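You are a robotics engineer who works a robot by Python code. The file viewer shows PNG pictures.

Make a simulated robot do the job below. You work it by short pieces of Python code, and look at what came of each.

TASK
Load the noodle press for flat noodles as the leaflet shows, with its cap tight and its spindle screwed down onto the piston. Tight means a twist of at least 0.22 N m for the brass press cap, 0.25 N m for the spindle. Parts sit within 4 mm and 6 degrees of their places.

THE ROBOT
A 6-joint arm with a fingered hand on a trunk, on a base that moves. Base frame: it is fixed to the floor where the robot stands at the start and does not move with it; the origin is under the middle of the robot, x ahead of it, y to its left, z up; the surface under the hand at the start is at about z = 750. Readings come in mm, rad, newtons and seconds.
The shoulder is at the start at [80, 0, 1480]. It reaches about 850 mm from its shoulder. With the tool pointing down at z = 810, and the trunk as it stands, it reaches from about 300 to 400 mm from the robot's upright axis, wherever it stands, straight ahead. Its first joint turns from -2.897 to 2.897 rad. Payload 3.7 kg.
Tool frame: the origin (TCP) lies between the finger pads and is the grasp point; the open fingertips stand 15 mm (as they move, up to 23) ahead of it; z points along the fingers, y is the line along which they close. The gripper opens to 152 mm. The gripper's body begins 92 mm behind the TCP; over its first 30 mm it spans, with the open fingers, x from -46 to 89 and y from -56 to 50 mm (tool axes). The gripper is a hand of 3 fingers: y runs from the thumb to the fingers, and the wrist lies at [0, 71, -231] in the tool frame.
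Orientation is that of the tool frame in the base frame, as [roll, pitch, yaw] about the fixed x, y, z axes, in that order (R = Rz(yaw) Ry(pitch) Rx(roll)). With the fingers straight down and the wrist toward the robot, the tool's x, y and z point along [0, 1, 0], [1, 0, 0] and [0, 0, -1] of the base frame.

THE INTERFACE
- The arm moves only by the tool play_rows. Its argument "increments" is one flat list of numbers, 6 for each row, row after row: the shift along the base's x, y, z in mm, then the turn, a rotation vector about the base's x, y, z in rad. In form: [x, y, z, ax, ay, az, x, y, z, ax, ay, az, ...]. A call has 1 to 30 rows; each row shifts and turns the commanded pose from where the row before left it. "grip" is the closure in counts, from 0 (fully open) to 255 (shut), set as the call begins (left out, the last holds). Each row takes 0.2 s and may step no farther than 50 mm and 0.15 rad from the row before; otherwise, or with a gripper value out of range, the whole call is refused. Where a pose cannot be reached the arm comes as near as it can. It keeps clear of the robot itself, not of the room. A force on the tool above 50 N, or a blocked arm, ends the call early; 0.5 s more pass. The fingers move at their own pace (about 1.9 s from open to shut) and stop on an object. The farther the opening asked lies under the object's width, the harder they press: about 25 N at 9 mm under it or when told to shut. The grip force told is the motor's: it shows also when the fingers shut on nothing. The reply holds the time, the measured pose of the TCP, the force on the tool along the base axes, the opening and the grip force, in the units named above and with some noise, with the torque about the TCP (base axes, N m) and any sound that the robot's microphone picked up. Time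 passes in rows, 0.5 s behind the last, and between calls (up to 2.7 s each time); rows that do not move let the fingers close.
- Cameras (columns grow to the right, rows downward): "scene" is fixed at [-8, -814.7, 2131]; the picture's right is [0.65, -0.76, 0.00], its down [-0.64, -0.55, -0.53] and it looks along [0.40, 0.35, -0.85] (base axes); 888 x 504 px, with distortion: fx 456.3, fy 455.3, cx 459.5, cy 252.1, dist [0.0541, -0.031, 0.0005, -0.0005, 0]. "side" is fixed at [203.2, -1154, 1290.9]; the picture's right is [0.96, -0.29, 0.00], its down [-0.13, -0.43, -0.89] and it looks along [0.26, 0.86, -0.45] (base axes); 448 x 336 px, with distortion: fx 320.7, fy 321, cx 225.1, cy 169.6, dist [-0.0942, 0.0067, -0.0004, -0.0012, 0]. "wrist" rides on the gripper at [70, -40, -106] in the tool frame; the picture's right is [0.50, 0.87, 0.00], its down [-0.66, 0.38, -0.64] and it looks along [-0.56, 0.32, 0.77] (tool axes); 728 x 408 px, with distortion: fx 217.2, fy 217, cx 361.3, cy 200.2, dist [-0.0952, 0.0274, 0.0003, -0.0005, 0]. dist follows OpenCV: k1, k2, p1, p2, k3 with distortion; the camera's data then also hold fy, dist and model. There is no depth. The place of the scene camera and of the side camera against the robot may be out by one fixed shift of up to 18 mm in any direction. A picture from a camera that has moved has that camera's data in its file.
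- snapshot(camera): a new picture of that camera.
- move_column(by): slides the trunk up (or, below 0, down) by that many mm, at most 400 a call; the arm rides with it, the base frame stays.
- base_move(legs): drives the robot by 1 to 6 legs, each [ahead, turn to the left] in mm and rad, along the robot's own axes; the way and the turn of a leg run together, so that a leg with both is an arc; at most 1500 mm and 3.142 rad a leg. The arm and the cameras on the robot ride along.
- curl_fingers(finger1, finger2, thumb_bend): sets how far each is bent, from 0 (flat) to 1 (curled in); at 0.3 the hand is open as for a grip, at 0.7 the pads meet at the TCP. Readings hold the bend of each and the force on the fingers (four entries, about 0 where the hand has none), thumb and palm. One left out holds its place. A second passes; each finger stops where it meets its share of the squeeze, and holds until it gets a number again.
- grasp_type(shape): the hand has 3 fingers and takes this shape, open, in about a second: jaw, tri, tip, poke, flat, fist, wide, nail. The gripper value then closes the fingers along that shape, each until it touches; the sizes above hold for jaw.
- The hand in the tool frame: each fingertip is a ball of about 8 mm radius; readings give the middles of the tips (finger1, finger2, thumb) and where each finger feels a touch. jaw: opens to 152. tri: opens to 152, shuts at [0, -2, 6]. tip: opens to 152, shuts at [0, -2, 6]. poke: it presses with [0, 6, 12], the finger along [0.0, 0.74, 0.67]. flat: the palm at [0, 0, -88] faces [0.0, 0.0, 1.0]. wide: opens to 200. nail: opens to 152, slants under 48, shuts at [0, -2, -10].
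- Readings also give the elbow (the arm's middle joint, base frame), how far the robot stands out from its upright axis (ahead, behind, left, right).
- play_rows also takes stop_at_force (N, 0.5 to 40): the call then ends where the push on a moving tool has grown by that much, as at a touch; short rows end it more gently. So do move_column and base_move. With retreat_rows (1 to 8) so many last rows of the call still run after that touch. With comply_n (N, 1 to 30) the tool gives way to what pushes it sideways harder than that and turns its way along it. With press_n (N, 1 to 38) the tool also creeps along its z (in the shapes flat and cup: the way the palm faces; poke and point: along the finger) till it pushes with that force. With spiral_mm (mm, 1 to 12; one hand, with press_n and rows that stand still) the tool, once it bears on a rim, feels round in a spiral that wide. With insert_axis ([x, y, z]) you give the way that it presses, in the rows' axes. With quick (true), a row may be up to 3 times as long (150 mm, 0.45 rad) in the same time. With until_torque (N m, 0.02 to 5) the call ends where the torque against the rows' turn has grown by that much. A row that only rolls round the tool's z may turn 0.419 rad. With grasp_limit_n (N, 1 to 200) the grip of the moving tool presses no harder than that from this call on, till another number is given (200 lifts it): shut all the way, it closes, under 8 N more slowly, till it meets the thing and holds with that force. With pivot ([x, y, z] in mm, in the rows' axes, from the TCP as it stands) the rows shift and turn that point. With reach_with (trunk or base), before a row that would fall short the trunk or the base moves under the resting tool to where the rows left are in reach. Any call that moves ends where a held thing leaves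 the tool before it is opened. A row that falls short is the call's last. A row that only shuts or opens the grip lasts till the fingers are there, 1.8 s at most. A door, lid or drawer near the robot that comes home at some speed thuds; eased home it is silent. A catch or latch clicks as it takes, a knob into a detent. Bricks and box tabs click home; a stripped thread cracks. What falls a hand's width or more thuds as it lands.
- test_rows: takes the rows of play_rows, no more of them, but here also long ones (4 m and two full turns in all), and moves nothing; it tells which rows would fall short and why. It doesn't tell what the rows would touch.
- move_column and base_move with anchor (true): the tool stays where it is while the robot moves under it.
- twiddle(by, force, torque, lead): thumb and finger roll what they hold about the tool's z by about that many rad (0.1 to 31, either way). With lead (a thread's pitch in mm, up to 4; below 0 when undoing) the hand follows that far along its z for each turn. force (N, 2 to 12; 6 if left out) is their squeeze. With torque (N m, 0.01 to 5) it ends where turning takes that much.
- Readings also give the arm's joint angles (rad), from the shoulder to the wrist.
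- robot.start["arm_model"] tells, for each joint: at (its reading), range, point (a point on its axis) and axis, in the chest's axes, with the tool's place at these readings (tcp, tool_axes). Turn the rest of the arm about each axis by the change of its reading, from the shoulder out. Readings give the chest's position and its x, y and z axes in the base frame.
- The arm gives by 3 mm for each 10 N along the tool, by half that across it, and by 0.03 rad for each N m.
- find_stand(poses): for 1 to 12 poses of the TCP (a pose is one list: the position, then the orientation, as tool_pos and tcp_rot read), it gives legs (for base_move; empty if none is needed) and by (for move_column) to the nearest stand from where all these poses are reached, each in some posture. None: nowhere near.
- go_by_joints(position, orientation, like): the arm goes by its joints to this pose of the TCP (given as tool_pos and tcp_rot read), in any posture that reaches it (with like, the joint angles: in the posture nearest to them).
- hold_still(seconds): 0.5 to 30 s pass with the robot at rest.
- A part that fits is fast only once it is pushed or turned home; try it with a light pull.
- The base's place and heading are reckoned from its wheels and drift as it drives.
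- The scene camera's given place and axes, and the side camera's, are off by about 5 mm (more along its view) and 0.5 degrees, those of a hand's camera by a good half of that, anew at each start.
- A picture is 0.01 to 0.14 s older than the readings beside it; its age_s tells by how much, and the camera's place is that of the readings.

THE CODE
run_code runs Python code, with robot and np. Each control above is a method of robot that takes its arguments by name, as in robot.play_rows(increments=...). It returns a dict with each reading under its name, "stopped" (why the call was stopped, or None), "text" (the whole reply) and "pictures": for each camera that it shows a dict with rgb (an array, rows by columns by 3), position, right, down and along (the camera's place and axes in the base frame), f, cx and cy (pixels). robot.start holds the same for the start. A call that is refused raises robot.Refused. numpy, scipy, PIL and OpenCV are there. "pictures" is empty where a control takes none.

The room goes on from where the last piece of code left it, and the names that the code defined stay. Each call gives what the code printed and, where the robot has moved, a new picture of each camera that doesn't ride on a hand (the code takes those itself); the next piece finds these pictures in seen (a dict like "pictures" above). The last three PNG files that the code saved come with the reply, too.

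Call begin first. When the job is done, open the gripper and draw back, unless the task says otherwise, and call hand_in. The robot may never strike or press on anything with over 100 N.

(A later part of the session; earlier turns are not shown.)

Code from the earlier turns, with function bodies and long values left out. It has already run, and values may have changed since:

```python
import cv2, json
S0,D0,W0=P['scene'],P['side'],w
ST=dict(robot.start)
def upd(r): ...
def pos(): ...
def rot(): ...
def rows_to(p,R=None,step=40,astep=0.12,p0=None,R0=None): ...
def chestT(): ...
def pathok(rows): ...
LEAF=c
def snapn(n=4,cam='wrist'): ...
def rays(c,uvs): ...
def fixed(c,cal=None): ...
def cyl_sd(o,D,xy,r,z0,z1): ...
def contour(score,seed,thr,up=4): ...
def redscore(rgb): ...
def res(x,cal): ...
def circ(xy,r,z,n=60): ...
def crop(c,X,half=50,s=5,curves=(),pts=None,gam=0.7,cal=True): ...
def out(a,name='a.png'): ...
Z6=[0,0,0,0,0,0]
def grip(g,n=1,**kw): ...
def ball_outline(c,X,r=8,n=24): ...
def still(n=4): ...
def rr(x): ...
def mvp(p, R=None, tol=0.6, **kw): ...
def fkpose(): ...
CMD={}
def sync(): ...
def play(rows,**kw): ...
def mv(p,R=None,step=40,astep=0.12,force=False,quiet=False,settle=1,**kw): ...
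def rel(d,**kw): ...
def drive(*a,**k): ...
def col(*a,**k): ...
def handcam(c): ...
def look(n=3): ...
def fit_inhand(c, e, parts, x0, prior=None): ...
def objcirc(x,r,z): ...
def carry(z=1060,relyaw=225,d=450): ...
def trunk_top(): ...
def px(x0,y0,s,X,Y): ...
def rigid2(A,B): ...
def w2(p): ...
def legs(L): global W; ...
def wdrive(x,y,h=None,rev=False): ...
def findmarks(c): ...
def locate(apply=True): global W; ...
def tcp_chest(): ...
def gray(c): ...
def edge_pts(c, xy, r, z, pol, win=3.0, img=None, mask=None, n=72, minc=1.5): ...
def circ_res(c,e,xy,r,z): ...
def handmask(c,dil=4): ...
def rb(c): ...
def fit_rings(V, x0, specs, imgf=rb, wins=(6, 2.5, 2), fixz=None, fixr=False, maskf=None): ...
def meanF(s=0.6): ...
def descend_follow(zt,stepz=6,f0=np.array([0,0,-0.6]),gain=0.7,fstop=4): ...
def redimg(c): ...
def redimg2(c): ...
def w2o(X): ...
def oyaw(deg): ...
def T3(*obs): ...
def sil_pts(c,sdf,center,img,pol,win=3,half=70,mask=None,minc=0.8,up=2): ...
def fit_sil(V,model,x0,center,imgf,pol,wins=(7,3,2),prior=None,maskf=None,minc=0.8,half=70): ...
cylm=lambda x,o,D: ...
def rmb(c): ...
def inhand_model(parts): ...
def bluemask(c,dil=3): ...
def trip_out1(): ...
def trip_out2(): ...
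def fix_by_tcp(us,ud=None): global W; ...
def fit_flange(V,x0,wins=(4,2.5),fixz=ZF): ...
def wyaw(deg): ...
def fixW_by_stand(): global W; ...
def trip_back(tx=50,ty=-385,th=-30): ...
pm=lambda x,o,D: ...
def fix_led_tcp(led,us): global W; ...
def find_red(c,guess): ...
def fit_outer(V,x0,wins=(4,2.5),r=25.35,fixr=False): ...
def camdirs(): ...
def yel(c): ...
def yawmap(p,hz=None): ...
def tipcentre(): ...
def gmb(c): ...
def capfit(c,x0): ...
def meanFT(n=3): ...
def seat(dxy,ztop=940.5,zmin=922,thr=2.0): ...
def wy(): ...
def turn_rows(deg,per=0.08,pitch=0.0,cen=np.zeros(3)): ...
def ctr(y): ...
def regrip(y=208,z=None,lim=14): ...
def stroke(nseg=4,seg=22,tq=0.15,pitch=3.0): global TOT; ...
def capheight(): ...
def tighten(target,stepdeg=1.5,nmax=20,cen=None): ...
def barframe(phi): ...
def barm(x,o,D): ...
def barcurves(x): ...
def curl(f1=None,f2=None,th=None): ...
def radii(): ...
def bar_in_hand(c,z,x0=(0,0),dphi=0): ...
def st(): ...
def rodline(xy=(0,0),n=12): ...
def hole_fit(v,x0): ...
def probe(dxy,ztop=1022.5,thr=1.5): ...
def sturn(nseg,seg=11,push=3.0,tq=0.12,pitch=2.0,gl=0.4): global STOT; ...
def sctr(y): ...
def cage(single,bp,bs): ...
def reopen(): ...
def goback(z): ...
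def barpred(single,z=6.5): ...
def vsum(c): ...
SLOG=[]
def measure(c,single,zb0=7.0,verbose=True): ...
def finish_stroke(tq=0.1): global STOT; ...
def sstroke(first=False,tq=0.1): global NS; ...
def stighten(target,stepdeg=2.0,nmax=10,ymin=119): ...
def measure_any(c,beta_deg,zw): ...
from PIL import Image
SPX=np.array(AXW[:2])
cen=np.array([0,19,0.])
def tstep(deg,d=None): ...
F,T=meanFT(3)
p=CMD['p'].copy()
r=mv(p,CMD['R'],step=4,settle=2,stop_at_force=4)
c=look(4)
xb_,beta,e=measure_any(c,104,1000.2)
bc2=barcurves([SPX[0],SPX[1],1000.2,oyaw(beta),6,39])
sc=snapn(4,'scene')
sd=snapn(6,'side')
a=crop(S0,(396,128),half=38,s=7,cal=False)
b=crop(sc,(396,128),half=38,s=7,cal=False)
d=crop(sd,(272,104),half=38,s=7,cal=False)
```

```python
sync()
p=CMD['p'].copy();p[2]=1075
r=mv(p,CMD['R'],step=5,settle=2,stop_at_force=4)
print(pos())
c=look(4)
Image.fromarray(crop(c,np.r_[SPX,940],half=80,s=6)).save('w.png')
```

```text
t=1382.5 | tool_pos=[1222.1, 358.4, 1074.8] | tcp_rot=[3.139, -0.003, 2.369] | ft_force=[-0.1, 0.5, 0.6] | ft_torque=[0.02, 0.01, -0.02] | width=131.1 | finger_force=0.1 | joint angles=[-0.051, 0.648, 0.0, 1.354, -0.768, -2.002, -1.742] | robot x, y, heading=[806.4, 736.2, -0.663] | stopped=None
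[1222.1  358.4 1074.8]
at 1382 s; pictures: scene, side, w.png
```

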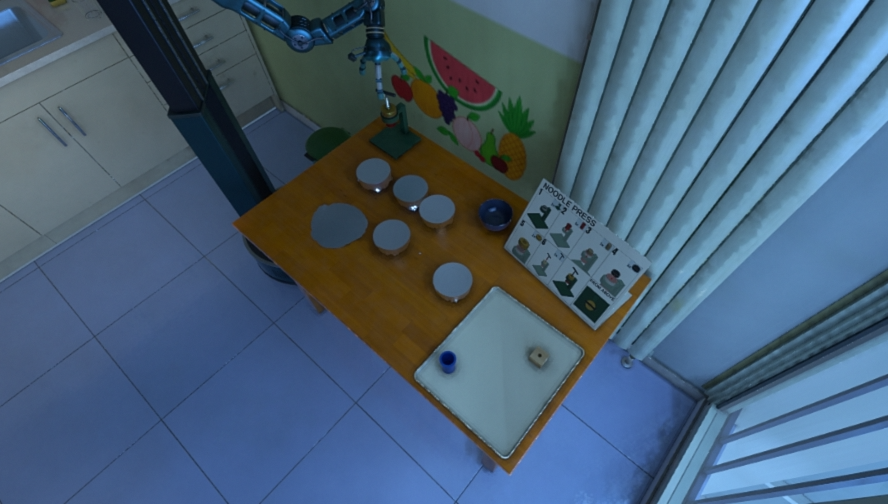

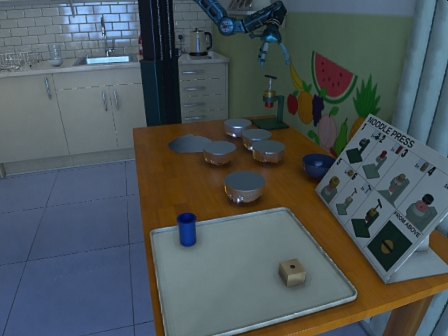

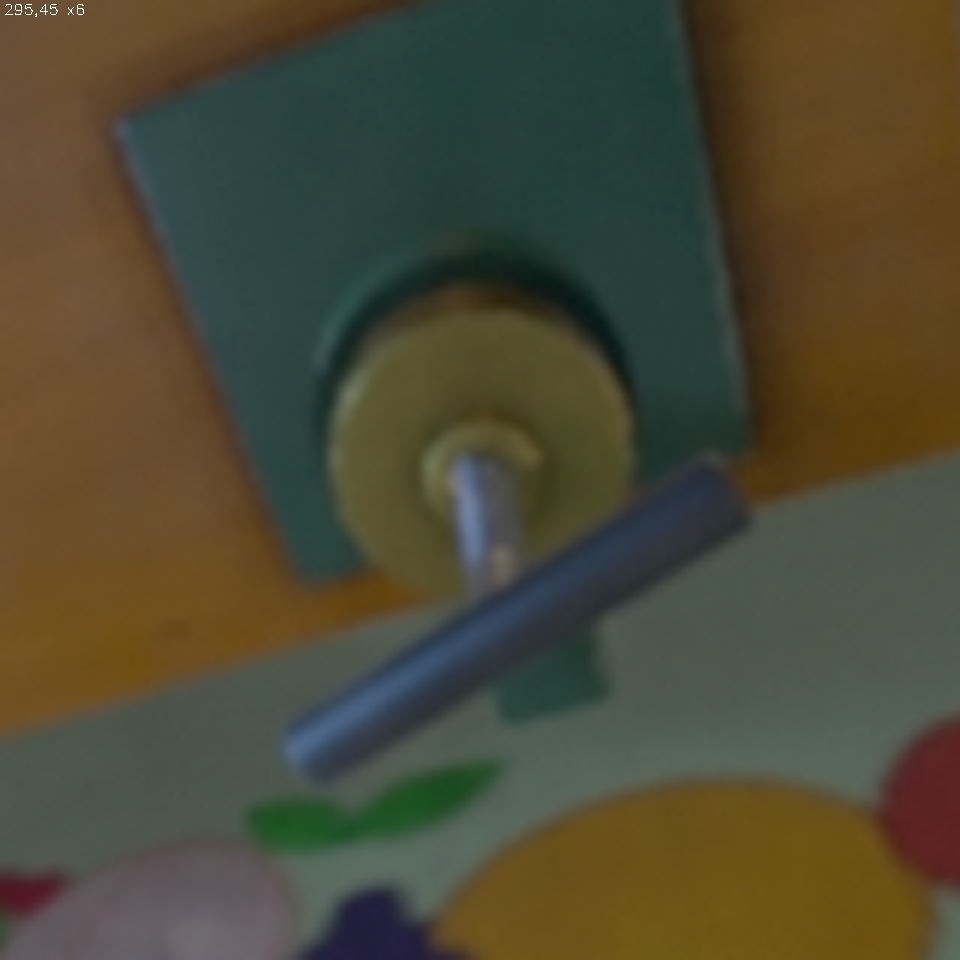

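```python
c0,A_=chestT();h=np.arctan2(A_[1,0],A_[0,0])
p=c0+A_@np.array([420,0,0]);p[2]=1065
R=wyaw(180)
rows=rows_to(p,R,30,0.12,CMD['p'],CMD['R']);print(p,repr(pathok(rows)))
if not pathok(rows):
    mv(p,R,step=20,astep=0.08,settle=2)
    upd(robot.play_rows(increments=[0.]*6*3,grip=0))
print(pos(),ST['width'])
sc=snapn(6,'scene');sd=snapn(6,'side')
def big(c): 
    a=np.clip(c['rgb'][60:480,220:660],0,255);return cv2.resize((255*(a/255.)**0.75).astype(np.uint8),None,fx=2,fy=2,interpolation=cv2.INTER_CUBIC)
Image.fromarray(np.hstack([big(S0),big(sc)])).save('cmp.png')
Image.fromarray(np.hstack([crop(sc,(394,120),half=42,s=7,cal=False),crop(sd,(272,100),half=42,s=7,cal=False)])).save('s.png')
try:
    L=LEAF if isinstance(LEAF,np.ndarray) else LEAF['rgb']
    print(L.shape);Image.fromarray(np.clip(L,0,255).astype(np.uint8)).save('leaf.png')
except Exception as ex: print(type(LEAF),ex)
```

```text
[1141.152  476.892 1065.   ] None
t=1385.3 | tool_pos=[1140.1, 476.7, 1065.1] | tcp_rot=[3.14, -0.006, -3.099] | ft_force=[-0.4, -0.3, 0.9] | ft_torque=[0.0, 0.02, 0.01] | width=131.1 | finger_force=0.0 | joint angles=[-0.18, 0.138, 0.0, 2.166, -0.62, -1.852, -2.412] | robot x, y, heading=[806.4, 736.2, -0.663] | stopped=None
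[1140.   476.7 1065.3] 151.9
(408, 728, 3)
at 1386 s; pictures: scene, side, cmp.png, s.png, leaf.png
```

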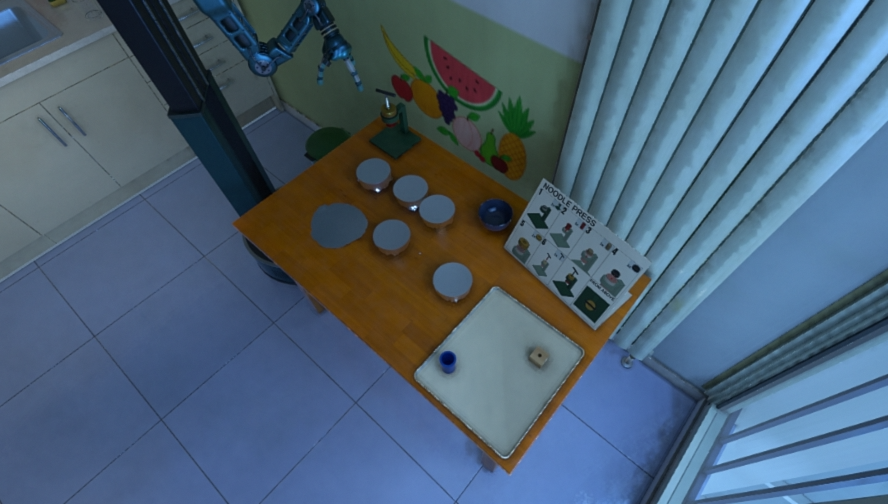

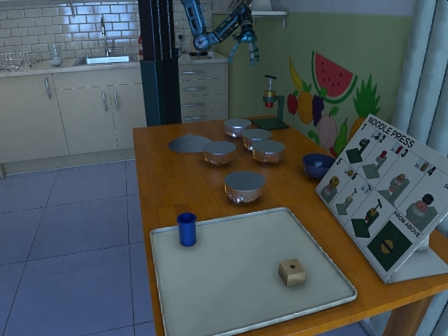

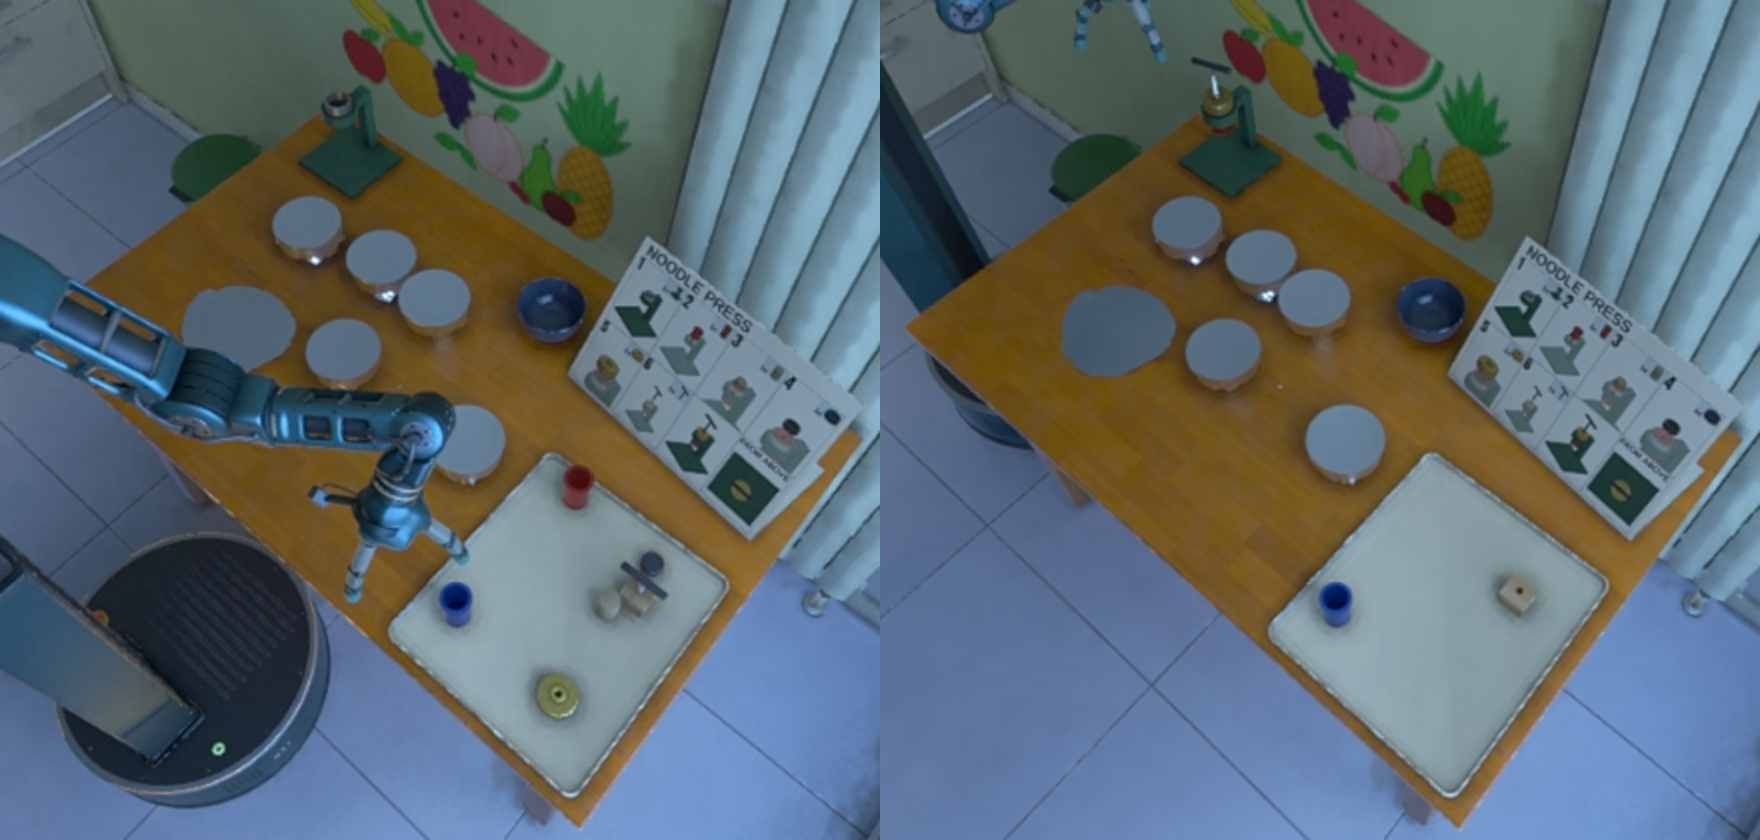

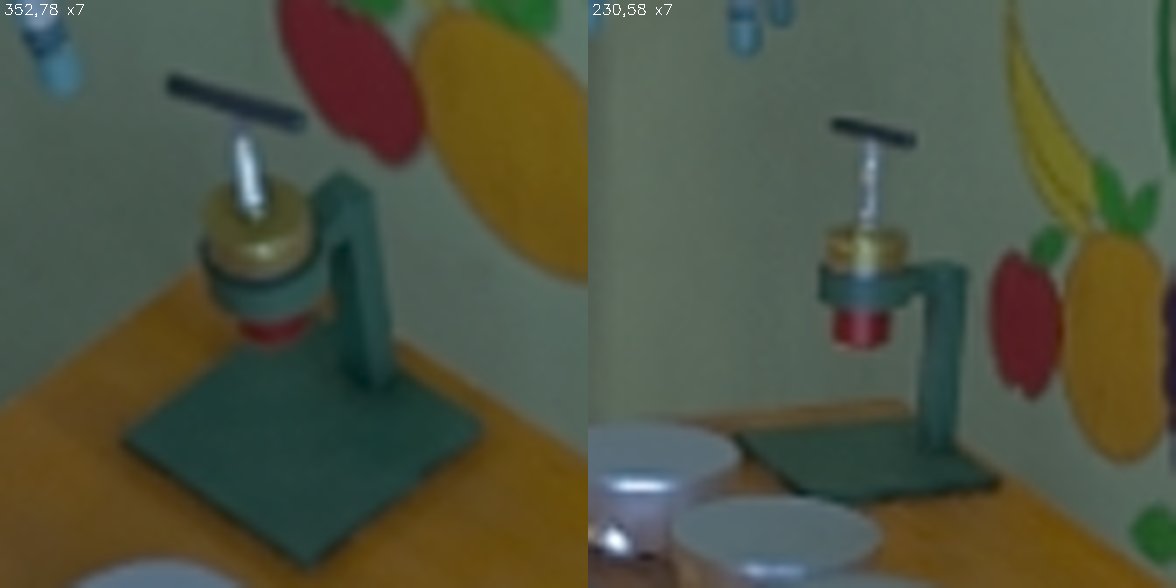

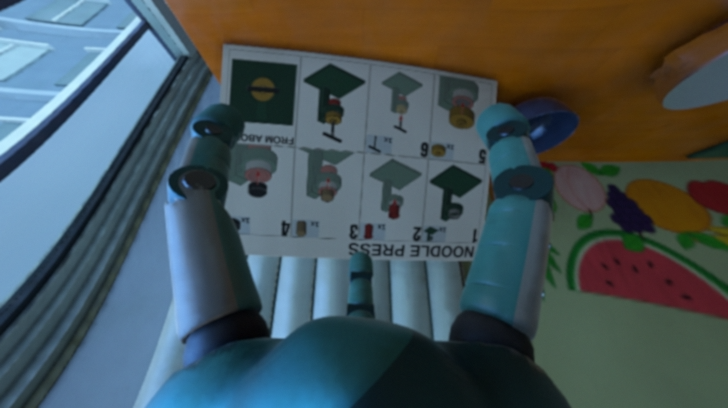

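Request:
hand_in()

```text
Handed in.
```

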